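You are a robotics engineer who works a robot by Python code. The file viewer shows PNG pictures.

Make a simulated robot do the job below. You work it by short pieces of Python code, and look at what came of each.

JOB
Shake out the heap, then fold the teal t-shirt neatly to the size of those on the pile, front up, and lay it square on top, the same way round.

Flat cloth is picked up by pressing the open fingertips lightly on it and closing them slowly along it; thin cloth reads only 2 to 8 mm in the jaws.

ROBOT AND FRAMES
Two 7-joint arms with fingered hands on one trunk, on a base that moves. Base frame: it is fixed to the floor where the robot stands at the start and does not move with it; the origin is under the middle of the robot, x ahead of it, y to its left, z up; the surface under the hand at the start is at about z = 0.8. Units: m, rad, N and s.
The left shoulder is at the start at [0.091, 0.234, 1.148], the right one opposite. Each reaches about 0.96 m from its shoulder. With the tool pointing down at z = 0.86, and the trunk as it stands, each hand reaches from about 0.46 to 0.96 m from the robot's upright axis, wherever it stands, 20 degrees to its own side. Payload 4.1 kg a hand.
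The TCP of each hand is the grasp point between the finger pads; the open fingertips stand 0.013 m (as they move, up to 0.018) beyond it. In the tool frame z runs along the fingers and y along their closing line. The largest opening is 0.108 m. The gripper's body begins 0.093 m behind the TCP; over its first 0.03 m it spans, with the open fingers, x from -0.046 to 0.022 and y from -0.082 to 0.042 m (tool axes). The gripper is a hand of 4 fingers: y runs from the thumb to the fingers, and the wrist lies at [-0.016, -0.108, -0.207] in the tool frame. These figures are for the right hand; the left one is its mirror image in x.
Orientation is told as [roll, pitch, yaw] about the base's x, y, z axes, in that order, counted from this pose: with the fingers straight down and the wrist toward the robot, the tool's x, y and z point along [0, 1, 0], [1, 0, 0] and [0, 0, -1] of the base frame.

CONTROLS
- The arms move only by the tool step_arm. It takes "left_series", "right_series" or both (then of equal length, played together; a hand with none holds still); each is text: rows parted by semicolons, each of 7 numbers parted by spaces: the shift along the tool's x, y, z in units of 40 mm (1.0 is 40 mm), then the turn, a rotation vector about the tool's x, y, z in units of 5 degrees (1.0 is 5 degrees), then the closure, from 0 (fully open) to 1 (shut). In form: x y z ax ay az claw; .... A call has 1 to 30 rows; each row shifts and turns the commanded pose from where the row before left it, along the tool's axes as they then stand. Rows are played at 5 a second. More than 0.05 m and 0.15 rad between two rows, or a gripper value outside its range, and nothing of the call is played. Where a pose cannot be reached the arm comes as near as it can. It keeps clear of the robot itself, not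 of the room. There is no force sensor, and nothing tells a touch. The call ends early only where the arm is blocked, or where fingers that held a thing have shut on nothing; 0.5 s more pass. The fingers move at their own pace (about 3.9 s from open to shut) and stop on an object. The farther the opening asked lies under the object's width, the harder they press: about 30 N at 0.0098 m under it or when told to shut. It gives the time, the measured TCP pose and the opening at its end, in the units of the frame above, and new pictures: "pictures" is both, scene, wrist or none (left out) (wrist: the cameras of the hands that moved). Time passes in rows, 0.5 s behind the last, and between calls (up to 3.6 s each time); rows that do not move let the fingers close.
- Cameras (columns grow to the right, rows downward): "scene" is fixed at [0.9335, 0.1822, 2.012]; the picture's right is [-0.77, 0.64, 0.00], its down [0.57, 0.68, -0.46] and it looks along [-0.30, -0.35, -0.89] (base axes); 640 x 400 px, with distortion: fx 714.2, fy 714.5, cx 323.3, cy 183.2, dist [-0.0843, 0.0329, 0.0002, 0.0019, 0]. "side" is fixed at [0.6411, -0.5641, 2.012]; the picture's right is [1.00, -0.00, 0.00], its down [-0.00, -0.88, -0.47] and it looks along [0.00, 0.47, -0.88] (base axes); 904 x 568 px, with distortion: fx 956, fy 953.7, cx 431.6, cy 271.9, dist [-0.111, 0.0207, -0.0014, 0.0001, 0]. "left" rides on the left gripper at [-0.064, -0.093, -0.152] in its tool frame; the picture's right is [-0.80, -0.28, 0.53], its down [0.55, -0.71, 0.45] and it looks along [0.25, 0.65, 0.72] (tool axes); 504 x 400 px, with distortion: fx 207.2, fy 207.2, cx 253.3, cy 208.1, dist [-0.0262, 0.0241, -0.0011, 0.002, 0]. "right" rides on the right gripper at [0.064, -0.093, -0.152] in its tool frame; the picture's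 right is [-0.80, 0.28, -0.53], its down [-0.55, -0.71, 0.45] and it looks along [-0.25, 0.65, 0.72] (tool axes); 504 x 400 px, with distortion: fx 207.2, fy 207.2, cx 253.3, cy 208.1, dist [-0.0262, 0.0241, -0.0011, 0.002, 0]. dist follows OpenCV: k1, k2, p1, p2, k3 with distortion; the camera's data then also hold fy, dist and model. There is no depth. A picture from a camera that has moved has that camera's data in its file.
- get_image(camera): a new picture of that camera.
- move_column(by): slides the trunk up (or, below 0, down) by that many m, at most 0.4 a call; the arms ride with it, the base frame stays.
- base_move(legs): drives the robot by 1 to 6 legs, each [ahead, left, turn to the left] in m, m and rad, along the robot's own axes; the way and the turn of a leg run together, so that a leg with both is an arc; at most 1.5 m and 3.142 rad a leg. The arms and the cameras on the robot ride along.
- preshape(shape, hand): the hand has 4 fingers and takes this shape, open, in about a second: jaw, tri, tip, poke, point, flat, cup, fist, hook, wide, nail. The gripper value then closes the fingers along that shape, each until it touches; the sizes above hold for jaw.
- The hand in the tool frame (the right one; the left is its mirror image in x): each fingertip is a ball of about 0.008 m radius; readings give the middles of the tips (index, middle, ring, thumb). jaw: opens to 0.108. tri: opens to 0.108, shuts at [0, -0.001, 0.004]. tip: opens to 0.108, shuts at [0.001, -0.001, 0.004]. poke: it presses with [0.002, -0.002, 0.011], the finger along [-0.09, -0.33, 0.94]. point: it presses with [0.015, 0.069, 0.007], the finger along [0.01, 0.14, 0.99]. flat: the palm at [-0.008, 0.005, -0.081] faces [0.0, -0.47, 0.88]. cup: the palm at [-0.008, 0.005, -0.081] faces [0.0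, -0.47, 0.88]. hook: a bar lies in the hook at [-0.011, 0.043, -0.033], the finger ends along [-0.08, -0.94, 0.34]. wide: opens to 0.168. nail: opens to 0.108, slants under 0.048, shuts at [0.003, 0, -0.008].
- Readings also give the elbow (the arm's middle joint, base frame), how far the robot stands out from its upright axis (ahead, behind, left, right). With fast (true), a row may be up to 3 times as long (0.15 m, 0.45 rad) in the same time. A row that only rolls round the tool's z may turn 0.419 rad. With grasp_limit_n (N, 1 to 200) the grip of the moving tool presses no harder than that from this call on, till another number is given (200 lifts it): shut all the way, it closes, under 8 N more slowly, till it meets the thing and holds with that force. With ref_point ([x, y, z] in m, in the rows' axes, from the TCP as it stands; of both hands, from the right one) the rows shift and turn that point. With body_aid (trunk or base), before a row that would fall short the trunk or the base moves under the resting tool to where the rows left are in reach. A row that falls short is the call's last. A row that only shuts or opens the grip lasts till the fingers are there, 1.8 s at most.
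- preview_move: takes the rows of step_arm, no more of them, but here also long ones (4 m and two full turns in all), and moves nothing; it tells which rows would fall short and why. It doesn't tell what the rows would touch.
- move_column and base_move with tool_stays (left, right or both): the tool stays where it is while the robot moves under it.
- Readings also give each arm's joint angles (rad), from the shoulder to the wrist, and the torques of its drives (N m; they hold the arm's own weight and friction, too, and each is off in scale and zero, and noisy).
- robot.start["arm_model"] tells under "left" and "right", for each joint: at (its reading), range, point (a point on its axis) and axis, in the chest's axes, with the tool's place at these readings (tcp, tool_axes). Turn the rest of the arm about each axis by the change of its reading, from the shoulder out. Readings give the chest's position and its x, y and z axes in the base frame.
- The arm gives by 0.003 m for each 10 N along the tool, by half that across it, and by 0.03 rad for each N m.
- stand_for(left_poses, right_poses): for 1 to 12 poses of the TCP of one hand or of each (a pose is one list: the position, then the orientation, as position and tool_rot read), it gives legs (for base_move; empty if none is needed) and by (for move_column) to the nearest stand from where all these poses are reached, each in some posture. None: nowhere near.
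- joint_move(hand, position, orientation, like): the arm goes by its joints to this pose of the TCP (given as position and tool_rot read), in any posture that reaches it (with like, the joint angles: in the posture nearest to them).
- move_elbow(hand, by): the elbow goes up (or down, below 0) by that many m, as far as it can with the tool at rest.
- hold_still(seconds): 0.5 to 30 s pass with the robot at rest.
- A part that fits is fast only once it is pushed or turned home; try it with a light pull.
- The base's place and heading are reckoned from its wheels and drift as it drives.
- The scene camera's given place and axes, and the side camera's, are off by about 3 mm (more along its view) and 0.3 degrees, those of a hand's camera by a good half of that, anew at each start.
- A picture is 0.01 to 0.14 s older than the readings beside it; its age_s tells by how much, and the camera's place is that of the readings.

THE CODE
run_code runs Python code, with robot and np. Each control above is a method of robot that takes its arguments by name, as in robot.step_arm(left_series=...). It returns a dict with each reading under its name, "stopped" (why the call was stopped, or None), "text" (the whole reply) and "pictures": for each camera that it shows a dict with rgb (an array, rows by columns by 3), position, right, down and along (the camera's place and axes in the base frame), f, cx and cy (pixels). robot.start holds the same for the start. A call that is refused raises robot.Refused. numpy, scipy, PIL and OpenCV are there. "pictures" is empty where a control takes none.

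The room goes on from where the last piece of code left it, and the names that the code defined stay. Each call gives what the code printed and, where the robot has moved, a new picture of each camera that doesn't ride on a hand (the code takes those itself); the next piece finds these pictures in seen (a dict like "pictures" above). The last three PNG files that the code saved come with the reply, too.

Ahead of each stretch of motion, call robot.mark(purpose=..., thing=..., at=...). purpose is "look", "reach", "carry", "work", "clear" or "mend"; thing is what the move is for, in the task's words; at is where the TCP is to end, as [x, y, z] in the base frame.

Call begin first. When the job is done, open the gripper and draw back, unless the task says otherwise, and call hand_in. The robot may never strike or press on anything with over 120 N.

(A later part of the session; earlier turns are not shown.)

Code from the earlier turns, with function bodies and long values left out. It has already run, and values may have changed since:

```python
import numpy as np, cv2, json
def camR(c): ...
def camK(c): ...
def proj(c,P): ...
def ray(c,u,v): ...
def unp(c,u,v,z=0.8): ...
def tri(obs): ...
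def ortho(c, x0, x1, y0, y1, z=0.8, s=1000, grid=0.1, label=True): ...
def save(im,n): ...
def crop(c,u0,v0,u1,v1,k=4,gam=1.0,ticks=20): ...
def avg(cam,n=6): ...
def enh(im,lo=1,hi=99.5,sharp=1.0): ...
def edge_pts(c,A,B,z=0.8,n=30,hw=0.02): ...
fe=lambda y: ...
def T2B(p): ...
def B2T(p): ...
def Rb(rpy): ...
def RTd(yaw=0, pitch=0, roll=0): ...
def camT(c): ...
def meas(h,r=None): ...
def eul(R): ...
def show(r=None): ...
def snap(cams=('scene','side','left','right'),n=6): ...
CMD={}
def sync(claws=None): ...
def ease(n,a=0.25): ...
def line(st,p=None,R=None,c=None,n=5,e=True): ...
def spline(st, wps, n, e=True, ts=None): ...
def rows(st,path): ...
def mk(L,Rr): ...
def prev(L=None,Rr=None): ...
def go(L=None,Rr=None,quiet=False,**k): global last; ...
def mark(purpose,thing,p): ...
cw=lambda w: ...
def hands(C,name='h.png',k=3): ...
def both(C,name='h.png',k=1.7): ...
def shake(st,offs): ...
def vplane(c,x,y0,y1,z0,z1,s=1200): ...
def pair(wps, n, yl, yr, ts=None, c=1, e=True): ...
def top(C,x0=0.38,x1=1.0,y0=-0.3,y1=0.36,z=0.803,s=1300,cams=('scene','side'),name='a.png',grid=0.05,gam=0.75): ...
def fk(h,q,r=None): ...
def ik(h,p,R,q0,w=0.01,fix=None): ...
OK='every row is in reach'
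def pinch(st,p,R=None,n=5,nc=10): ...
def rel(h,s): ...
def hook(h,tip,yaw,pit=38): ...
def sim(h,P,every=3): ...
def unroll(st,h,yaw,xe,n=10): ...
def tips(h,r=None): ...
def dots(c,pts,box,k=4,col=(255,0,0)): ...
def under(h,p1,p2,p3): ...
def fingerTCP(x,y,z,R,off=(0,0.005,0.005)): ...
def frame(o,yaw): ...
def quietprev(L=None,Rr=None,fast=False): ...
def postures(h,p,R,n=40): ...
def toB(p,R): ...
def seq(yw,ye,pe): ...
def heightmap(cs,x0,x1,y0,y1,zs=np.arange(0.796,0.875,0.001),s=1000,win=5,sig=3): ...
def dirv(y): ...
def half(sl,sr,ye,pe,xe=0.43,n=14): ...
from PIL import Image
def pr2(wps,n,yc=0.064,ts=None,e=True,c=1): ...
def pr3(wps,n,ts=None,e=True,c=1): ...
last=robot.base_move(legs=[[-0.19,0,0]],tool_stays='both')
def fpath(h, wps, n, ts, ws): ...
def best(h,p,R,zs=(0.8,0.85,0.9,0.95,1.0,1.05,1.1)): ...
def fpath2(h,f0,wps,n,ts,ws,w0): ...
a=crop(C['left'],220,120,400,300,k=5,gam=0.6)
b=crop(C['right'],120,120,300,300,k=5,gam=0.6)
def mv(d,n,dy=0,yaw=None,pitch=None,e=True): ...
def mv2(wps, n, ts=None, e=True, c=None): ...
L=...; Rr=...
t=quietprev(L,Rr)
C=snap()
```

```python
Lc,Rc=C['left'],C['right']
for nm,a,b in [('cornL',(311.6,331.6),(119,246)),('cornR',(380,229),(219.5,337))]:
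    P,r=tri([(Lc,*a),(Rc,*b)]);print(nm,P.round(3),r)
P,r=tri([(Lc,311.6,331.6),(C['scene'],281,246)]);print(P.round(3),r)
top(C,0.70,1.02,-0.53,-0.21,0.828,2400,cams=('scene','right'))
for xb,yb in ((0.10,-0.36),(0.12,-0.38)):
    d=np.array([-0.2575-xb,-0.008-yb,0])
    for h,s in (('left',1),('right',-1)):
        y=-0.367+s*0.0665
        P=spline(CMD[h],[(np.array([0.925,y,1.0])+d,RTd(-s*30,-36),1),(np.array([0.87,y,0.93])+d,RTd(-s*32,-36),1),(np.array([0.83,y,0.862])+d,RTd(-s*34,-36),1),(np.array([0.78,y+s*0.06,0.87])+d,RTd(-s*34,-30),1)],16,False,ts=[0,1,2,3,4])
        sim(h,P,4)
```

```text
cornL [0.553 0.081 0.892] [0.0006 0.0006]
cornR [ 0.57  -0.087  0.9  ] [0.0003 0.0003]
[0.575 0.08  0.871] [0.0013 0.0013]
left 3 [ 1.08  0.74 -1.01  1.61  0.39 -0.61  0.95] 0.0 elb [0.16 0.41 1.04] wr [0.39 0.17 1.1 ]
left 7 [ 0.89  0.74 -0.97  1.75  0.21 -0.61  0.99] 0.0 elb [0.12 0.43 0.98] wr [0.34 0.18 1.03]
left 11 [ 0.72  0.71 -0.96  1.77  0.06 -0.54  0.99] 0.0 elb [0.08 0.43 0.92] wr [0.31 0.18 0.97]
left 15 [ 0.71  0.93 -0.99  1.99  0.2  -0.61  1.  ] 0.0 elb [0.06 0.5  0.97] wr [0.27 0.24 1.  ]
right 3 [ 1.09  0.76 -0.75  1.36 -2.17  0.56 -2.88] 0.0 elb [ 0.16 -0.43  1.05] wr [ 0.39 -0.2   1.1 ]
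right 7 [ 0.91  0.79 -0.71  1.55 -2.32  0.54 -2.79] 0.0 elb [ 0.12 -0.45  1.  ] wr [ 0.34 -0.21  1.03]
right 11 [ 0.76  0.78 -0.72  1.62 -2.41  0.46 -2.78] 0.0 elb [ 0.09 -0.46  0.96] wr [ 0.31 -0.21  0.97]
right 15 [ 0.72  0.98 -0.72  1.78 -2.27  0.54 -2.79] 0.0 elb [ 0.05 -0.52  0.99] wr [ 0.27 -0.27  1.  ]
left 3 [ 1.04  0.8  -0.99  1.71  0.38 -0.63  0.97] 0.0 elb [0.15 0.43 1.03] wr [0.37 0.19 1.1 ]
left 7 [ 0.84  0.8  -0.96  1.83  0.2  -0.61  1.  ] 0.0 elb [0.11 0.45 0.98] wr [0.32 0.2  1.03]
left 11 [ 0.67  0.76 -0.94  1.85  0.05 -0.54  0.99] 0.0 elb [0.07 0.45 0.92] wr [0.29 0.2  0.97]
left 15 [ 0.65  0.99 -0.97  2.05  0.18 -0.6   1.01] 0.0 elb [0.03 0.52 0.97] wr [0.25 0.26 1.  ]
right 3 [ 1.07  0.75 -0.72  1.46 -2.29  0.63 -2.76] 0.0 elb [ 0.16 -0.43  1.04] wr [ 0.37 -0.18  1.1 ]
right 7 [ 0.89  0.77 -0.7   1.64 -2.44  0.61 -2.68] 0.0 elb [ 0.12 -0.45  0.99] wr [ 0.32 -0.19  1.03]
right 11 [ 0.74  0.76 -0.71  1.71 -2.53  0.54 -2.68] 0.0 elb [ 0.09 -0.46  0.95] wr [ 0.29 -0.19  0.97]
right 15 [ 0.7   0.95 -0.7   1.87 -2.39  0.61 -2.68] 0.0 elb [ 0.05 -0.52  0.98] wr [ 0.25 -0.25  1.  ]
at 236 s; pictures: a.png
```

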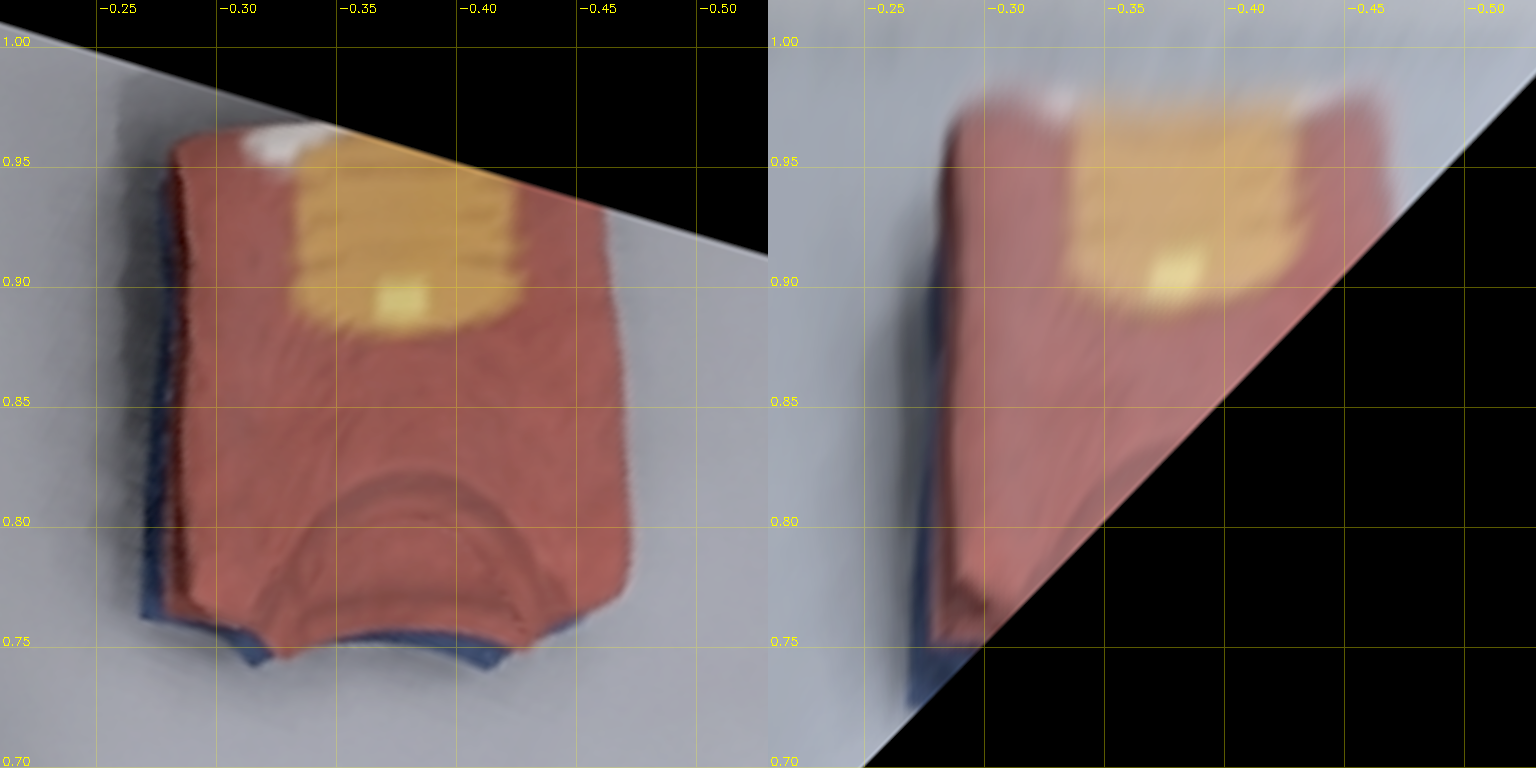

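```python
mark('carry','teal t-shirt (to the pile)',[0.897,-0.355,1.02])
last=robot.base_move(legs=[[0.369,-0.362,0]]); show(); sync()
C=snap(); both(C,k=1.9); top(C,0.68,1.05,-0.56,-0.19,0.828,1400,cams=('scene','left','right'))
```

```text
t 239.6 stopped None
left [ 0.9065 -0.2959  1.0202] ypr [-30.4 -36.1  -0.2] w 0.0128 elb [0.52 0.08 1.05] q [ 1.04  0.86 -0.97  1.81  0.4  -0.68  0.99] tau [21.59, 10.82, 9.35, 0.66, -1.4, 0.67, 0.28]
right [ 0.9113 -0.4285  1.019 ] ypr [ 29.8 -36.1   0. ] w 0.0088 elb [ 0.53 -0.8   1.05] q [ 1.08  0.77 -0.7   1.54 -2.32  0.7  -2.7 ] tau [33.41, 7.84, 7.7, 3.88, 0.11, -0.87, -0.02]
base [ 0.1224 -0.3695] -0.14 chest z 1.1306
at 240 s; pictures: scene, side, h.png, a.png
```

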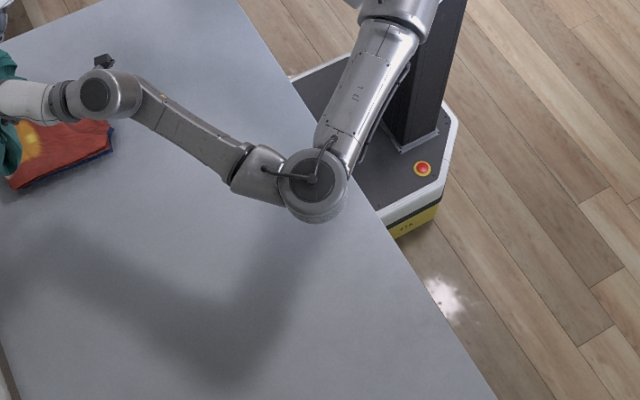

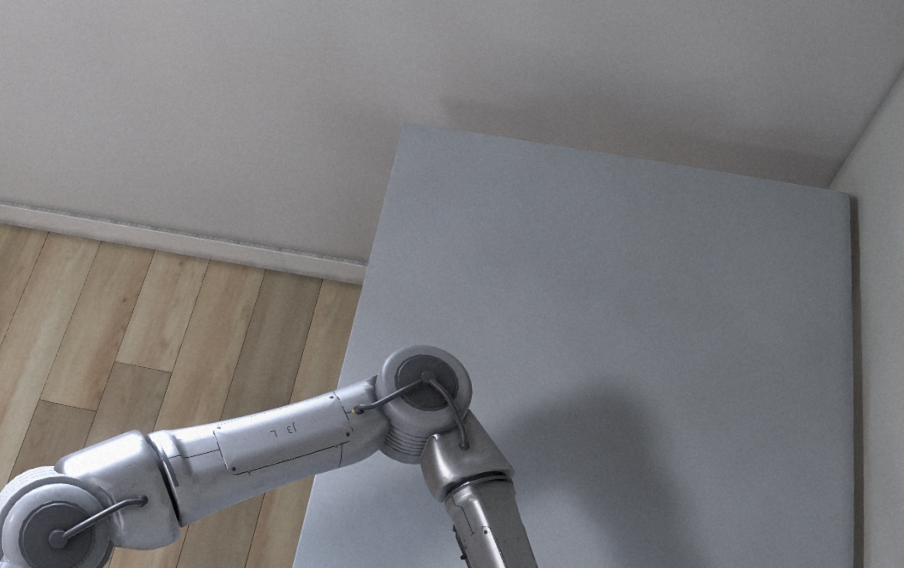

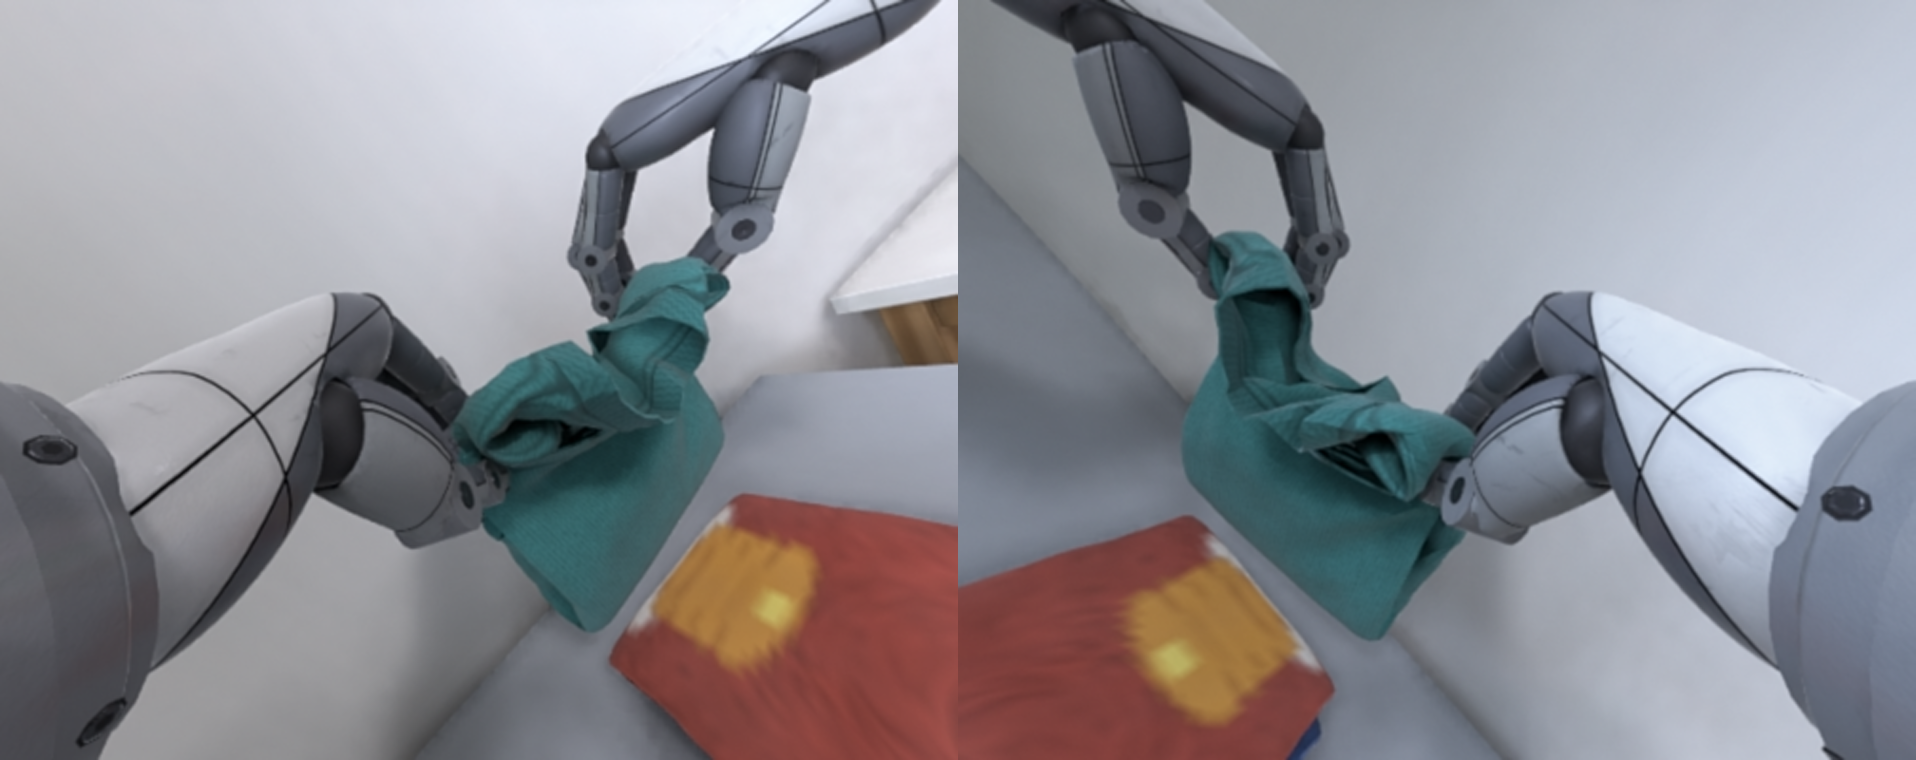

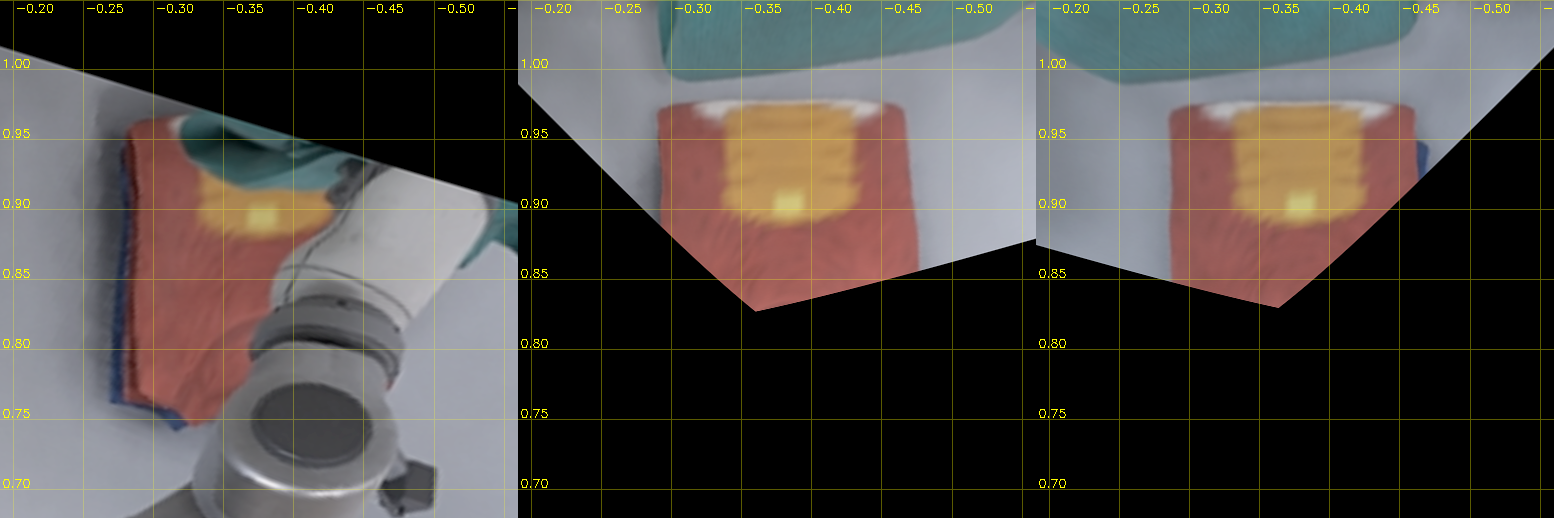

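```python
Lc,Rc=C['left'],C['right']
for nm,a,b in [('farL',(322,347.4),(124.7,272.5)),('farR',(389,260.5),(197.6,362)),('butter',(406.8,320.5),(113.7,347.4)),('tealL',(311.6,331.6),(119.5,248)),('tealR',(380,231),(219.5,336.5))]:
    P,r=tri([(Lc,*a),(Rc,*b)]);print(nm,P.round(4),r)
H,q=heightmap([Lc,Rc],0.84,0.99,-0.48,-0.27,zs=np.arange(0.80,0.86,0.001),win=7,sig=5)
for i in range(5,150,12): print(round(0.99-i/1000,3),np.where(q[i,5::12]>0.5,((H[i,5::12]-0.801)*1000).round(),-99).astype(int))
top(C,0.80,1.02,-0.50,-0.26,0.833,2600,cams=('left','right'),grid=0.02)
```

```text
farL [ 0.9692 -0.2922  0.829 ] [0.0012 0.0012]
farR [ 0.968  -0.459   0.8325] [0.0001 0.0001]
butter [ 0.9011 -0.3807  0.8316] [0.0003 0.0003]
tealL [ 0.9342 -0.291   0.8892] [0.0012 0.0012]
tealR [ 0.9509 -0.4585  0.8972] [0.0012 0.0012]
0.985 [22 25 26 47 49 26 27 28 29  3 19 33 34 32 50 52 28 22]
0.973 [26 30 29 57 31 31 31 34  4  3 21 40 41 36 35 34 33 30]
0.961 [28 32 32 36 37 35 34 31 16 26 27 54 36 36 36 35 35 34]
0.949 [30 31 31 38 38 35 35 35 37 33 32 34 37 37 37 38 26 41]
0.937 [ 50  28  31  46  36  36  35  33  48  16  33  36  37  38  48 -99 -99  50]
0.925 [ 50  27  27 -99  36  35  34  32  32  31  33  35  37  38   0  -1 -99 -99]
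0.913 [-99  28 -99 -99  35  34  34  32  32  33  33  35  36  39   0   3 -99 -99]
0.901 [-99 -99 -99 -99  35  34  34  32  32  33  33  33  38 -99   3   8 -99 -99]
0.889 [-99 -99 -99 -99  36  34  33  32  32  32  33  38 -99 -99 -99 -99 -99 -99]
0.877 [-99 -99 -99 -99 -99  34  33  33  32  35  44 -99 -99 -99 -99 -99 -99 -99]
0.865 [-99 -99 -99 -99 -99 -99  34  33  56  53  58 -99 -99 -99 -99 -99 -99 -99]
0.853 [-99 -99 -99 -99  42 -99 -99  34 -99  15 -99 -99 -99 -99 -99 -99 -99 -99]
0.841 [-99 -99 -99 -99  45 -99  57  34 -99 -99 -99 -99 -99 -99 -99 -99 -99 -99]
at 240 s; pictures: a.png
```

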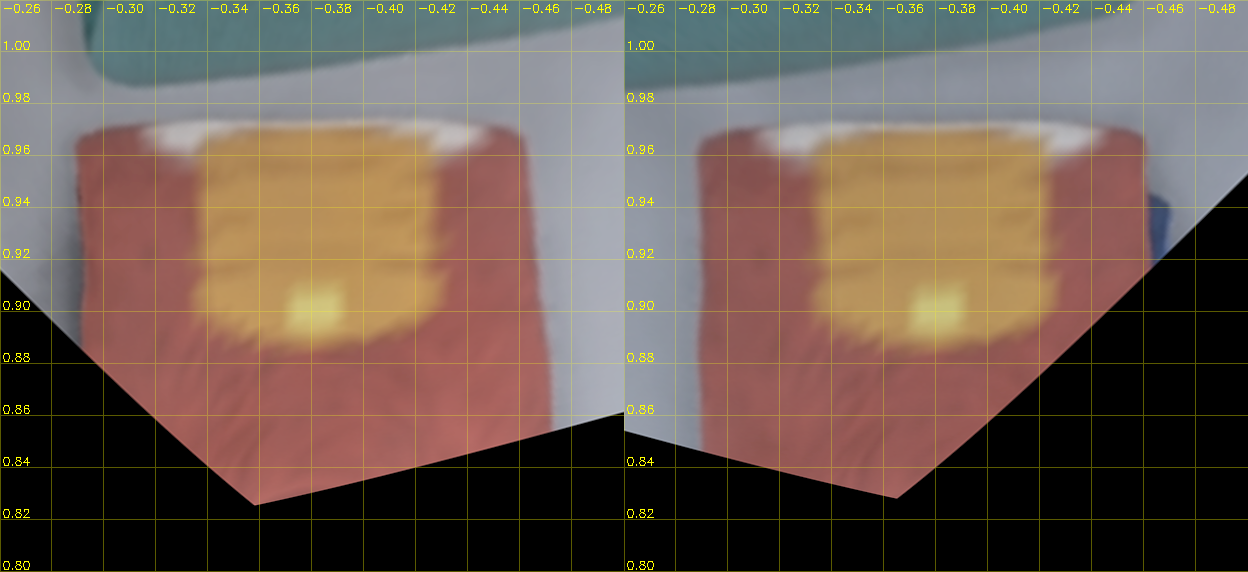

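```python
mark('carry','teal t-shirt (lay it square on the pile)',[0.833,-0.375,0.86])
L,Rr=mv2([(0.920,-0.364,0.982,0.0665,30,-38,0.002),(0.888,-0.369,0.953,0.0665,31,-38,0.003),(0.856,-0.373,0.915,0.0665,32,-37,0.0035),(0.841,-0.375,0.885,0.0665,33,-36,0.0035)],16)
t=quietprev(L,Rr);print(t)
if OK in t: go(L,Rr)
C=snap(); both(C,k=1.9); top(C,0.68,1.05,-0.56,-0.19,0.85,2000,cams=('scene',))
```

```text
every row is in reach
t 244.1 stopped None
left [ 0.8375 -0.3092  0.8847] ypr [-33.  -35.9   0. ] w 0.0127 elb [0.46 0.08 0.94] q [ 0.72  0.76 -0.95  1.88  0.07 -0.61  1.02] tau [18.75, 9.92, 7.95, 3.65, -1.25, 0.43, 0.2]
right [ 0.8444 -0.4418  0.8854] ypr [ 32.8 -36.1   0.1] w 0.0088 elb [ 0.47 -0.84  0.98] q [ 0.82  0.81 -0.76  1.72 -2.53  0.54 -2.58] tau [29.38, 8.3, 8.06, 5.21, 0.31, -0.75, 0.02]
base [ 0.1224 -0.3695] -0.14 chest z 1.1314
 err left [-0.  -0.7 -0.3] [ 0.   0.1 -0. ]; err right [-0.1 -0.3  0.4] [ 0.1 -0.  -0.2];
["left joints allow a turn about the tool's z of: [5.585, -2.269]", "right joints allow a turn about the tool's z of: [0.349, -0.349]"]
at 245 s; pictures: scene, side, h.png, a.png
```

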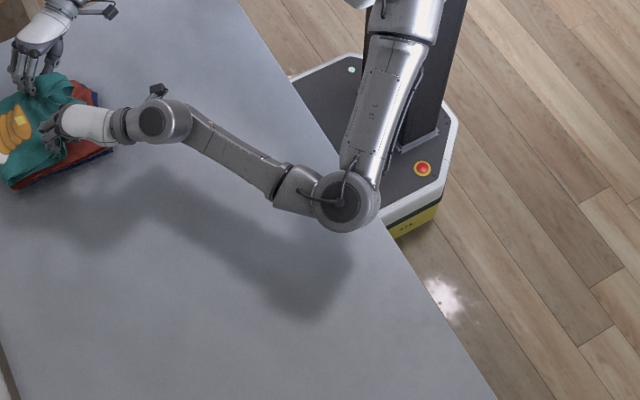

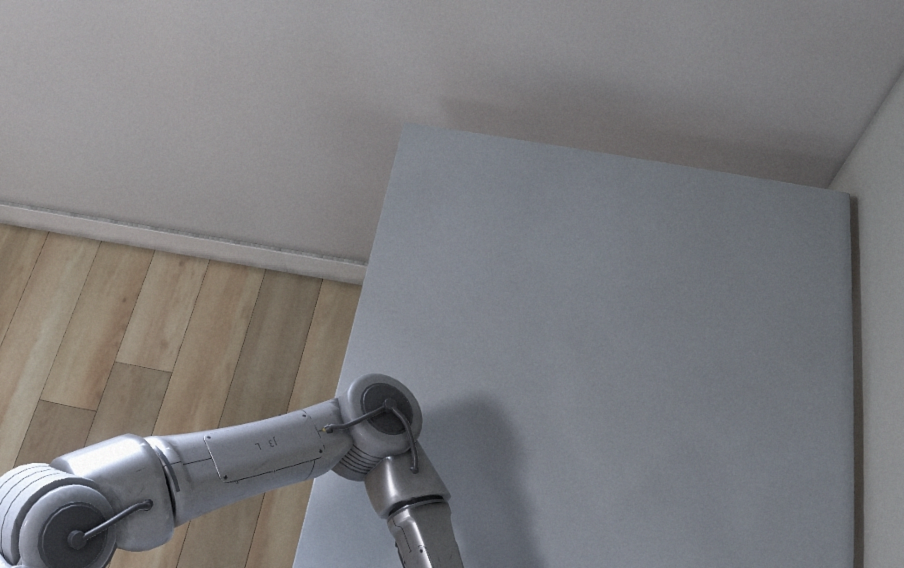

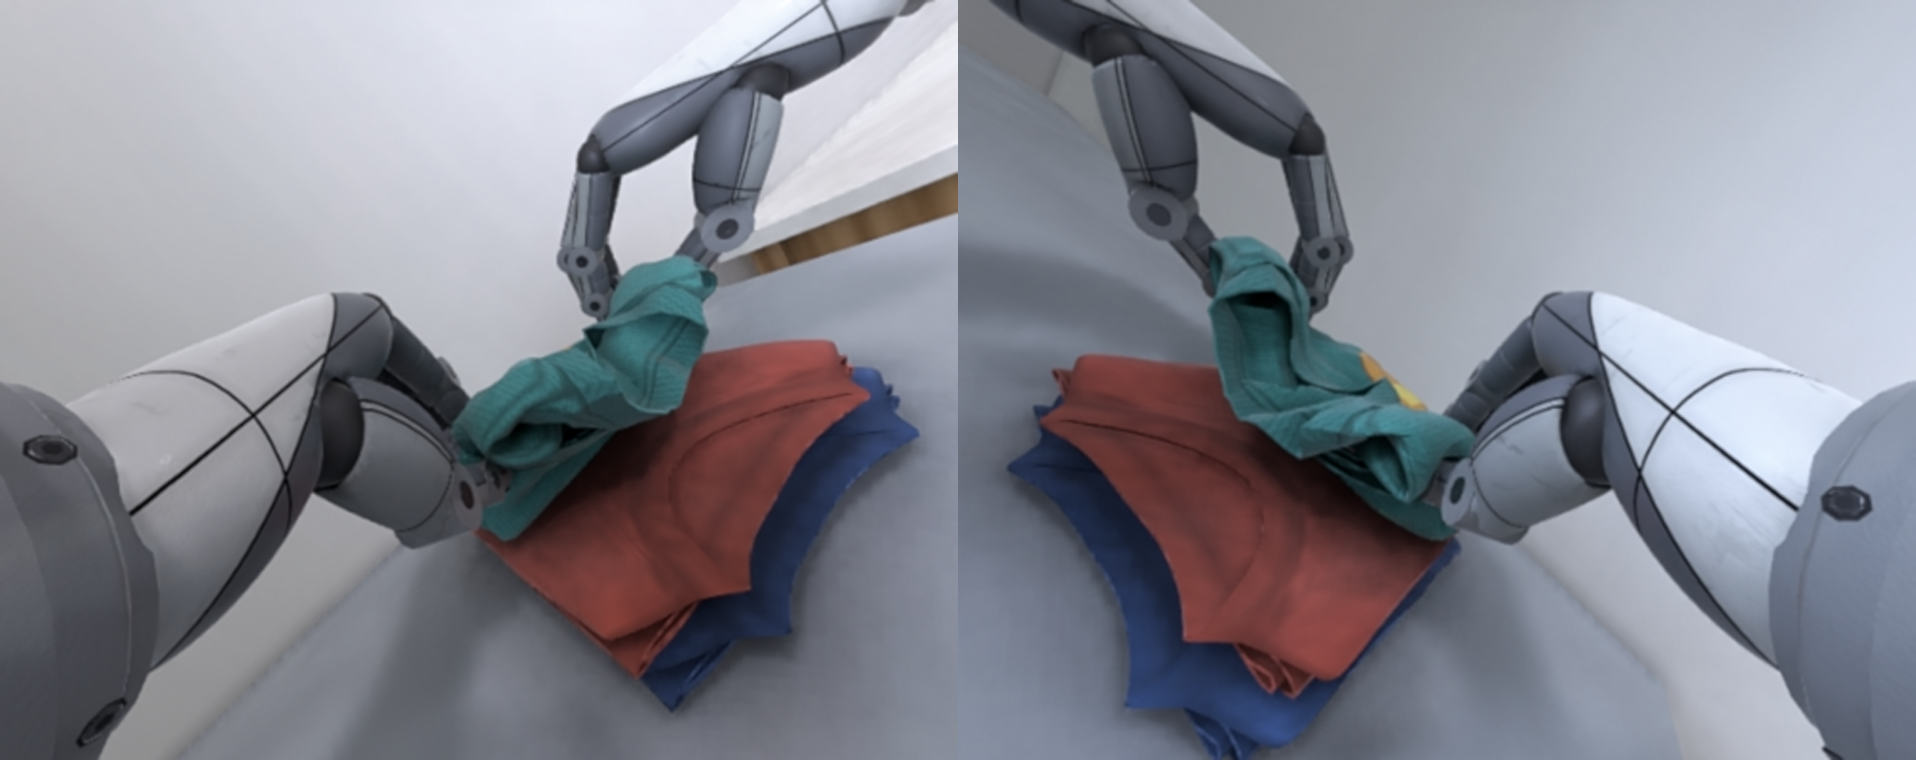

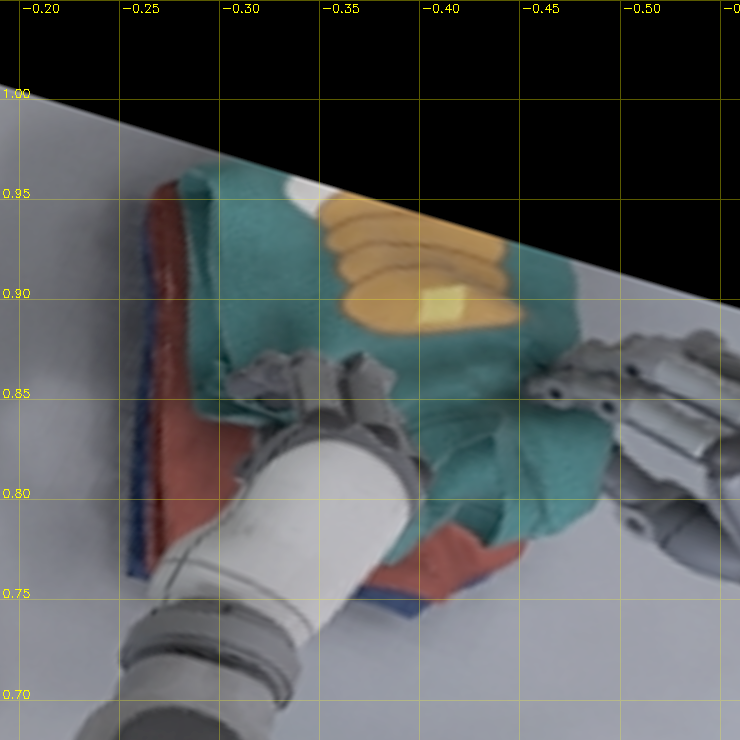

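```python
Lc,Rc=C['left'],C['right']
f=lambda u,v:(u/1.9,v/1.9); g=lambda u,v:((u-958)/1.9,v/1.9)
for nm,a,b in [('redtipL',f(750,590),g(1041,424)),('redtipR',f(870,394),g(1185,641)),('redshL',f(608,639),g(1078,356)),('redshR',f(835,342),g(1330,678)),('bluetipL',f(791,633),g(1007,467)),('bluetipR',f(919,434),g(1127,707))]:
    P,r=tri([(Lc,*a),(Rc,*b)]);print(nm,P.round(4),r)
print(tips('left').round(3),tips('right').round(3))
a=crop(C['scene'],0,60,130,200,k=7,gam=0.7); Image.fromarray(np.array(a).astype(np.uint8)).save('a.png')
```

```text
redtipL [ 0.7528 -0.3341  0.8278] [0.0003 0.0003]
redtipR [ 0.7544 -0.4334  0.8285] [0.0002 0.0002]
redshL [ 0.7773 -0.2932  0.8334] [0.0008 0.0008]
redshR [ 0.7792 -0.4705  0.8335] [0.0015 0.0015]
bluetipL [ 0.7494 -0.3353  0.8083] [0.0002 0.0002]
bluetipR [ 0.7474 -0.4343  0.8071] [0.0001 0.0001]
[[ 0.851 -0.322  0.892]
 [ 0.854 -0.308  0.89 ]
 [ 0.86  -0.292  0.891]
 [ 0.834 -0.311  0.885]] [[ 0.856 -0.432  0.891]
 [ 0.86  -0.443  0.89 ]
 [ 0.864 -0.461  0.89 ]
 [ 0.841 -0.441  0.883]]
at 245 s; pictures: a.png
```

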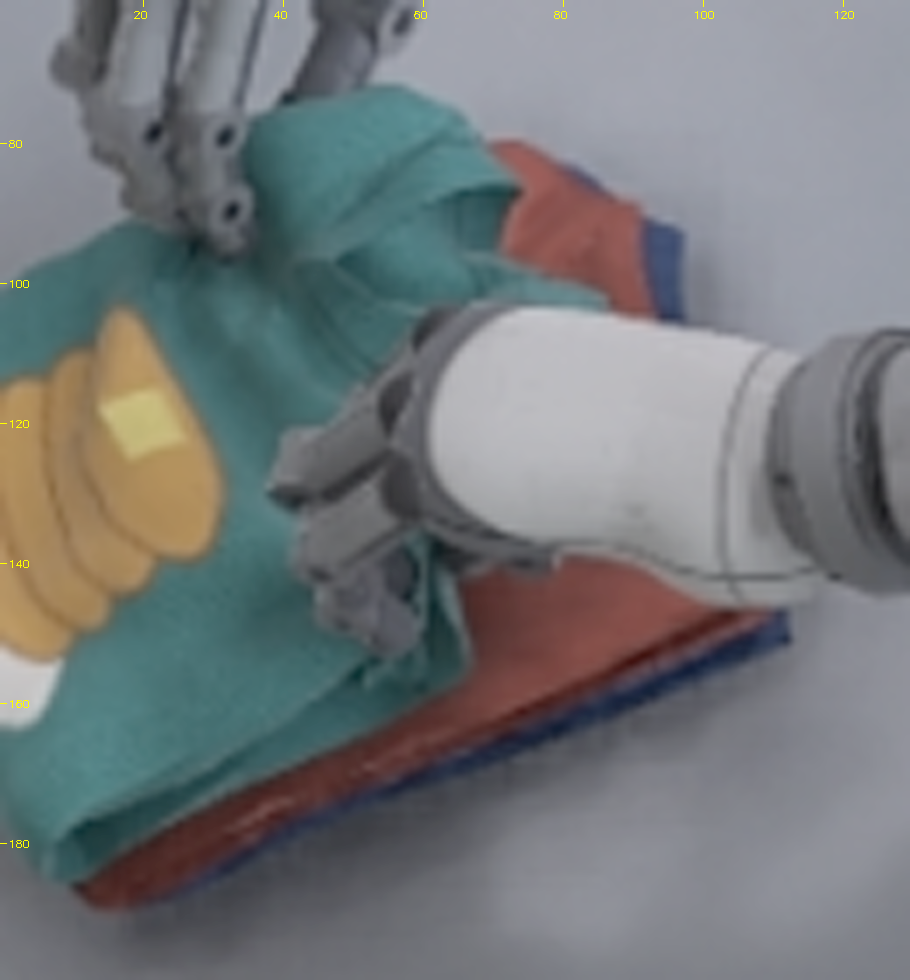

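```python
L,Rr=mv2([(0.837,-0.375,0.859,0.0675,33,-37,0.003)],4)
t=quietprev(L,Rr);print(t)
if OK in t: go(L,Rr,quiet=True)
mark('clear','teal t-shirt (let go on the pile)',[0.835,-0.375,0.885])
n=21
L,Rr=mv2([(0.837,-0.375,0.861,0.0675,33,-38,0.003),(0.842,-0.375,0.878,0.071,33,-40,0.003),(0.841,-0.375,0.881,0.090,33,-40,0.003),(0.838,-0.375,0.884,0.118,32,-38,0.003)],n,ts=[0,3,13,17,21],e=False)
ws=np.minimum(0.004+0.0045*(np.arange(n)+1),0.056)
L=[(p,R,float(cw(w))) for (p,R,_),w in zip(L,ws)];Rr=[(p,R,float(cw(w))) for (p,R,_),w in zip(Rr,ws)]
t=quietprev(L,Rr);print(t)
if OK in t: go(L,Rr)
C=snap(); both(C,k=1.9); top(C,0.68,1.05,-0.56,-0.19,0.855,2000,cams=('scene',))
print(tips('left').round(3),tips('right').round(3))
```

```text
every row is in reach
 err left [-0.  -0.3  0.1] [ 0.2  0.1 -0.2]; err right [-0.3 -0.2  0.4] [-0.2  0.1 -0. ];
["left joints allow a turn about the tool's z of: [5.411, -2.269]", "right joints allow a turn about the tool's z of: [0.349, -2.269]"]
every row is in reach
t 252.5 stopped None
left [ 0.8351 -0.2574  0.8835] ypr [-32.2 -37.9  -0.2] w 0.0546 elb [0.43 0.11 0.94] q [ 0.63  0.84 -0.87  1.9   0.06 -0.52  1.01] tau [18.58, 11.59, 7.89, 3.86, -1.12, 0.72, 0.14]
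right [ 0.8408 -0.4934  0.8836] ypr [ 32.1 -38.2   0. ] w 0.055 elb [ 0.45 -0.87  0.99] q [ 0.76  0.92 -0.74  1.73 -2.49  0.43 -2.59] tau [27.41, 7.78, 7.85, 4.51, 0.26, -0.81, 0.06]
base [ 0.1224 -0.3695] -0.14 chest z 1.1312
 err left [ 0.1 -0.4 -0.5] [-0.   0.2 -0.3]; err right [-0.2 -0.4 -0.4] [ 0.1 -0.2  0.1];
["left joints allow a turn about the tool's z of: [5.411, -2.269]", "right joints allow a turn about the tool's z of: [0.524, -0.175]"]
[[ 0.856 -0.281  0.902]
 [ 0.867 -0.265  0.902]
 [ 0.874 -0.249  0.906]
 [ 0.814 -0.241  0.86 ]] [[ 0.861 -0.469  0.902]
 [ 0.872 -0.485  0.904]
 [ 0.88  -0.502  0.906]
 [ 0.819 -0.51   0.859]]
at 252 s; pictures: scene, side, h.png, a.png
```

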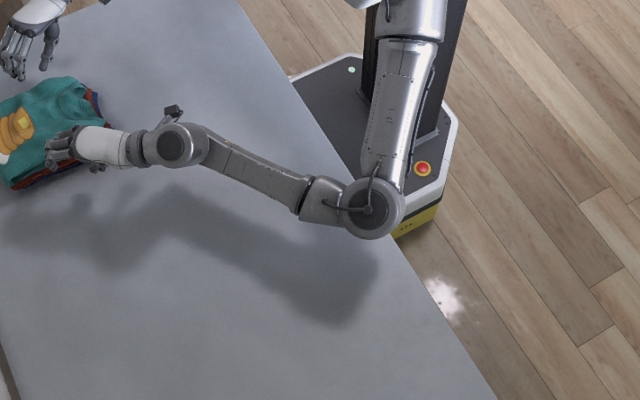

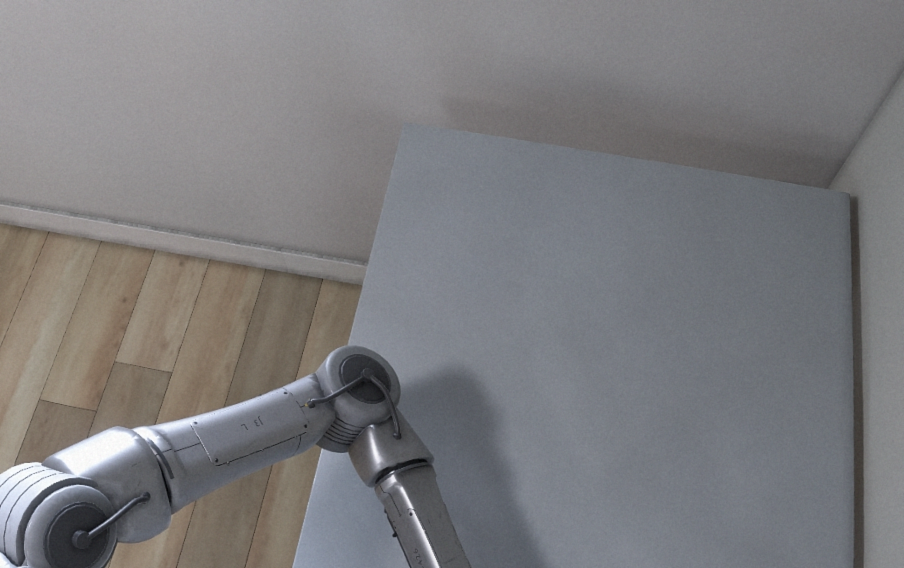

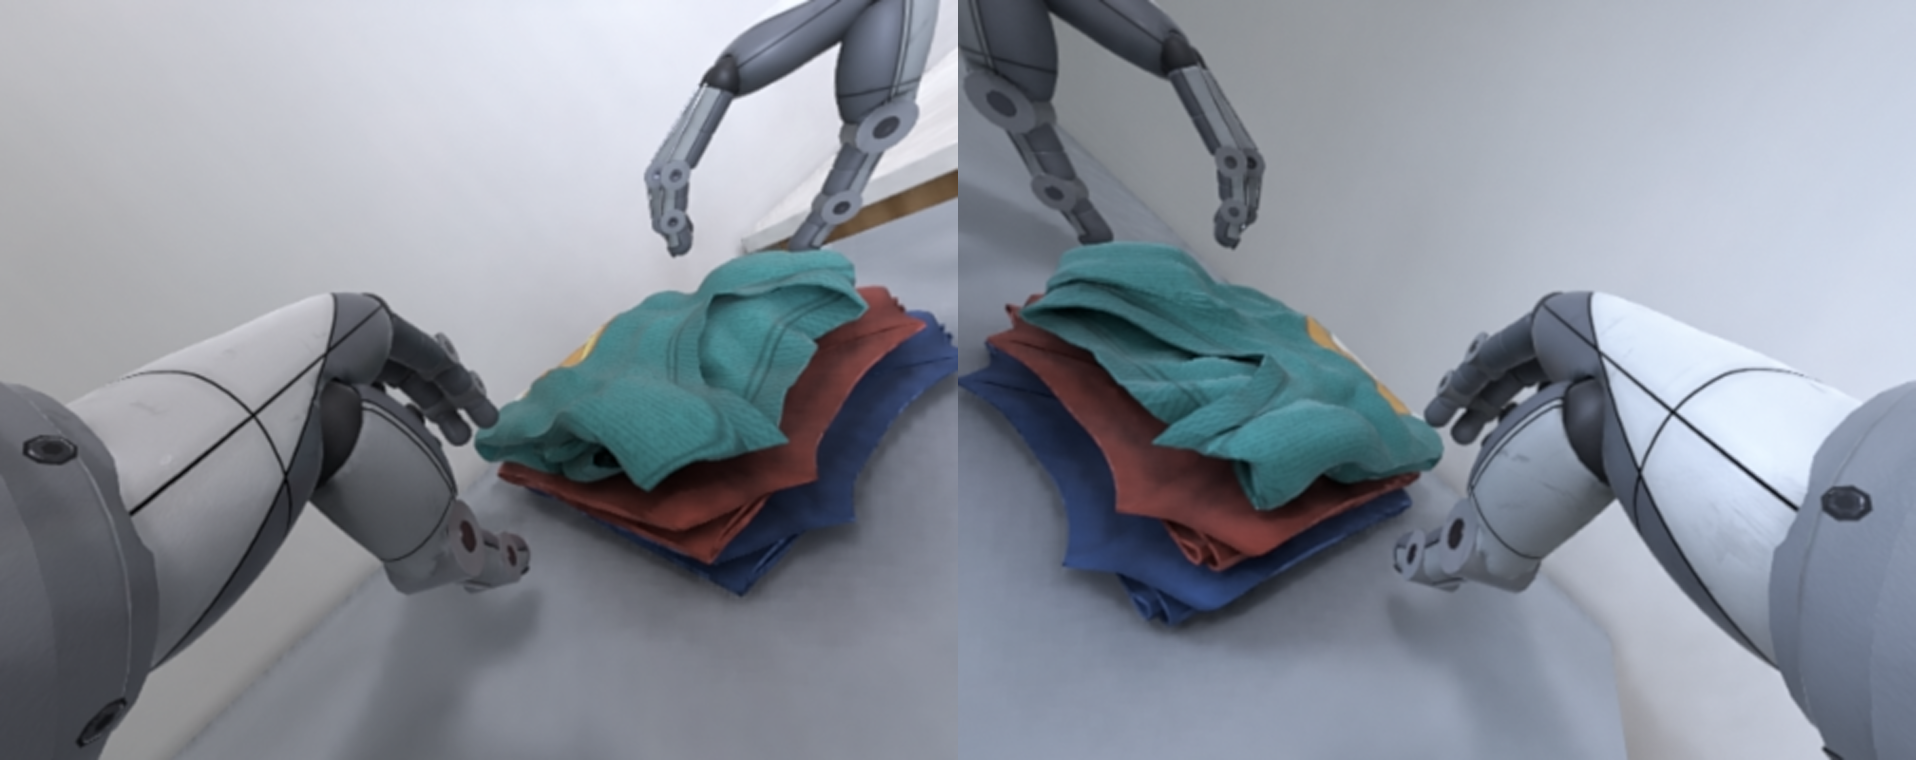

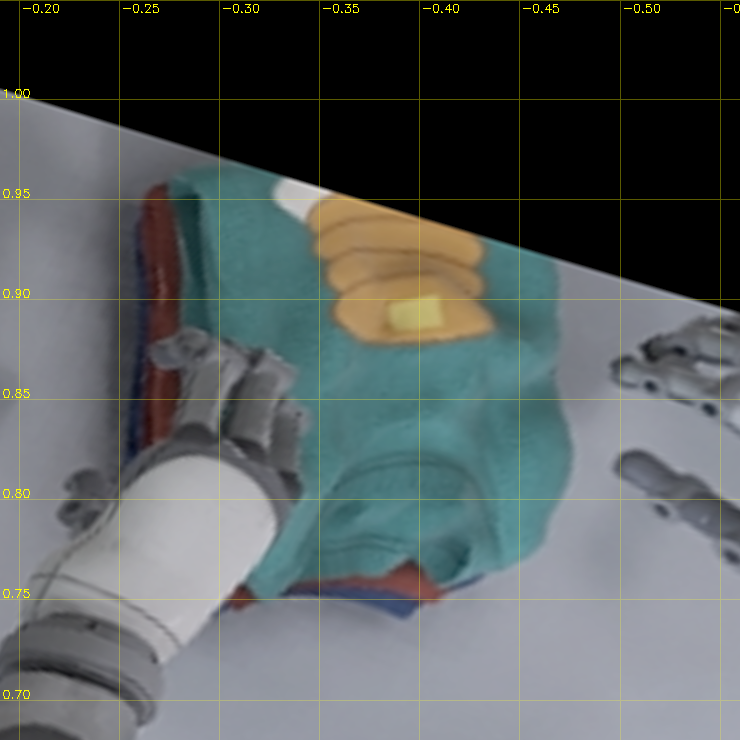

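```python
mark('clear','teal t-shirt (hands up from the pile)',[0.82,-0.38,0.96])
L,Rr=mv2([(0.832,-0.377,0.92,0.123,30,-24,0),(0.82,-0.38,0.96,0.125,26,5,0)],11)
t=quietprev(L,Rr);print(t)
if OK in t: go(L,Rr)
C=snap(); both(C,k=1.9); top(C,0.70,1.02,-0.52,-0.24,0.86,2100,cams=('scene','left','right'),grid=0.02)
```

```text
every row is in reach
t 255.0 stopped None
left [ 0.8201 -0.2553  0.9598] ypr [-26.    4.9  -0.1] w 0.0546 elb [0.54 0.07 1.15] q [ 1.34  0.94 -1.18  1.87  1.17 -1.18  0.83] tau [22.83, 9.26, 9.83, -0.97, -1.48, 0.32, 0.19]
right [ 0.8189 -0.504   0.9603] ypr [26.   5.  -0.1] w 0.055 elb [ 0.54 -0.82  1.13] q [ 1.29  0.89 -0.96  1.47 -1.85  1.24 -2.78] tau [33.12, 7.46, 7.86, 1.18, 0.36, -0.7, 0.01]
base [ 0.1224 -0.3695] -0.14 chest z 1.1308
 err left [ 0.1 -0.3 -0.2] [-0.1 -0.   0. ]; err right [-1.1  1.   0.3] [-0.1 -0.1  0.1];
["left joints allow a turn about the tool's z of: [2.094, -2.793]", "right joints allow a turn about the tool's z of: [2.618, -0.175]"]
at 255 s; pictures: scene, side, h.png, a.png
```

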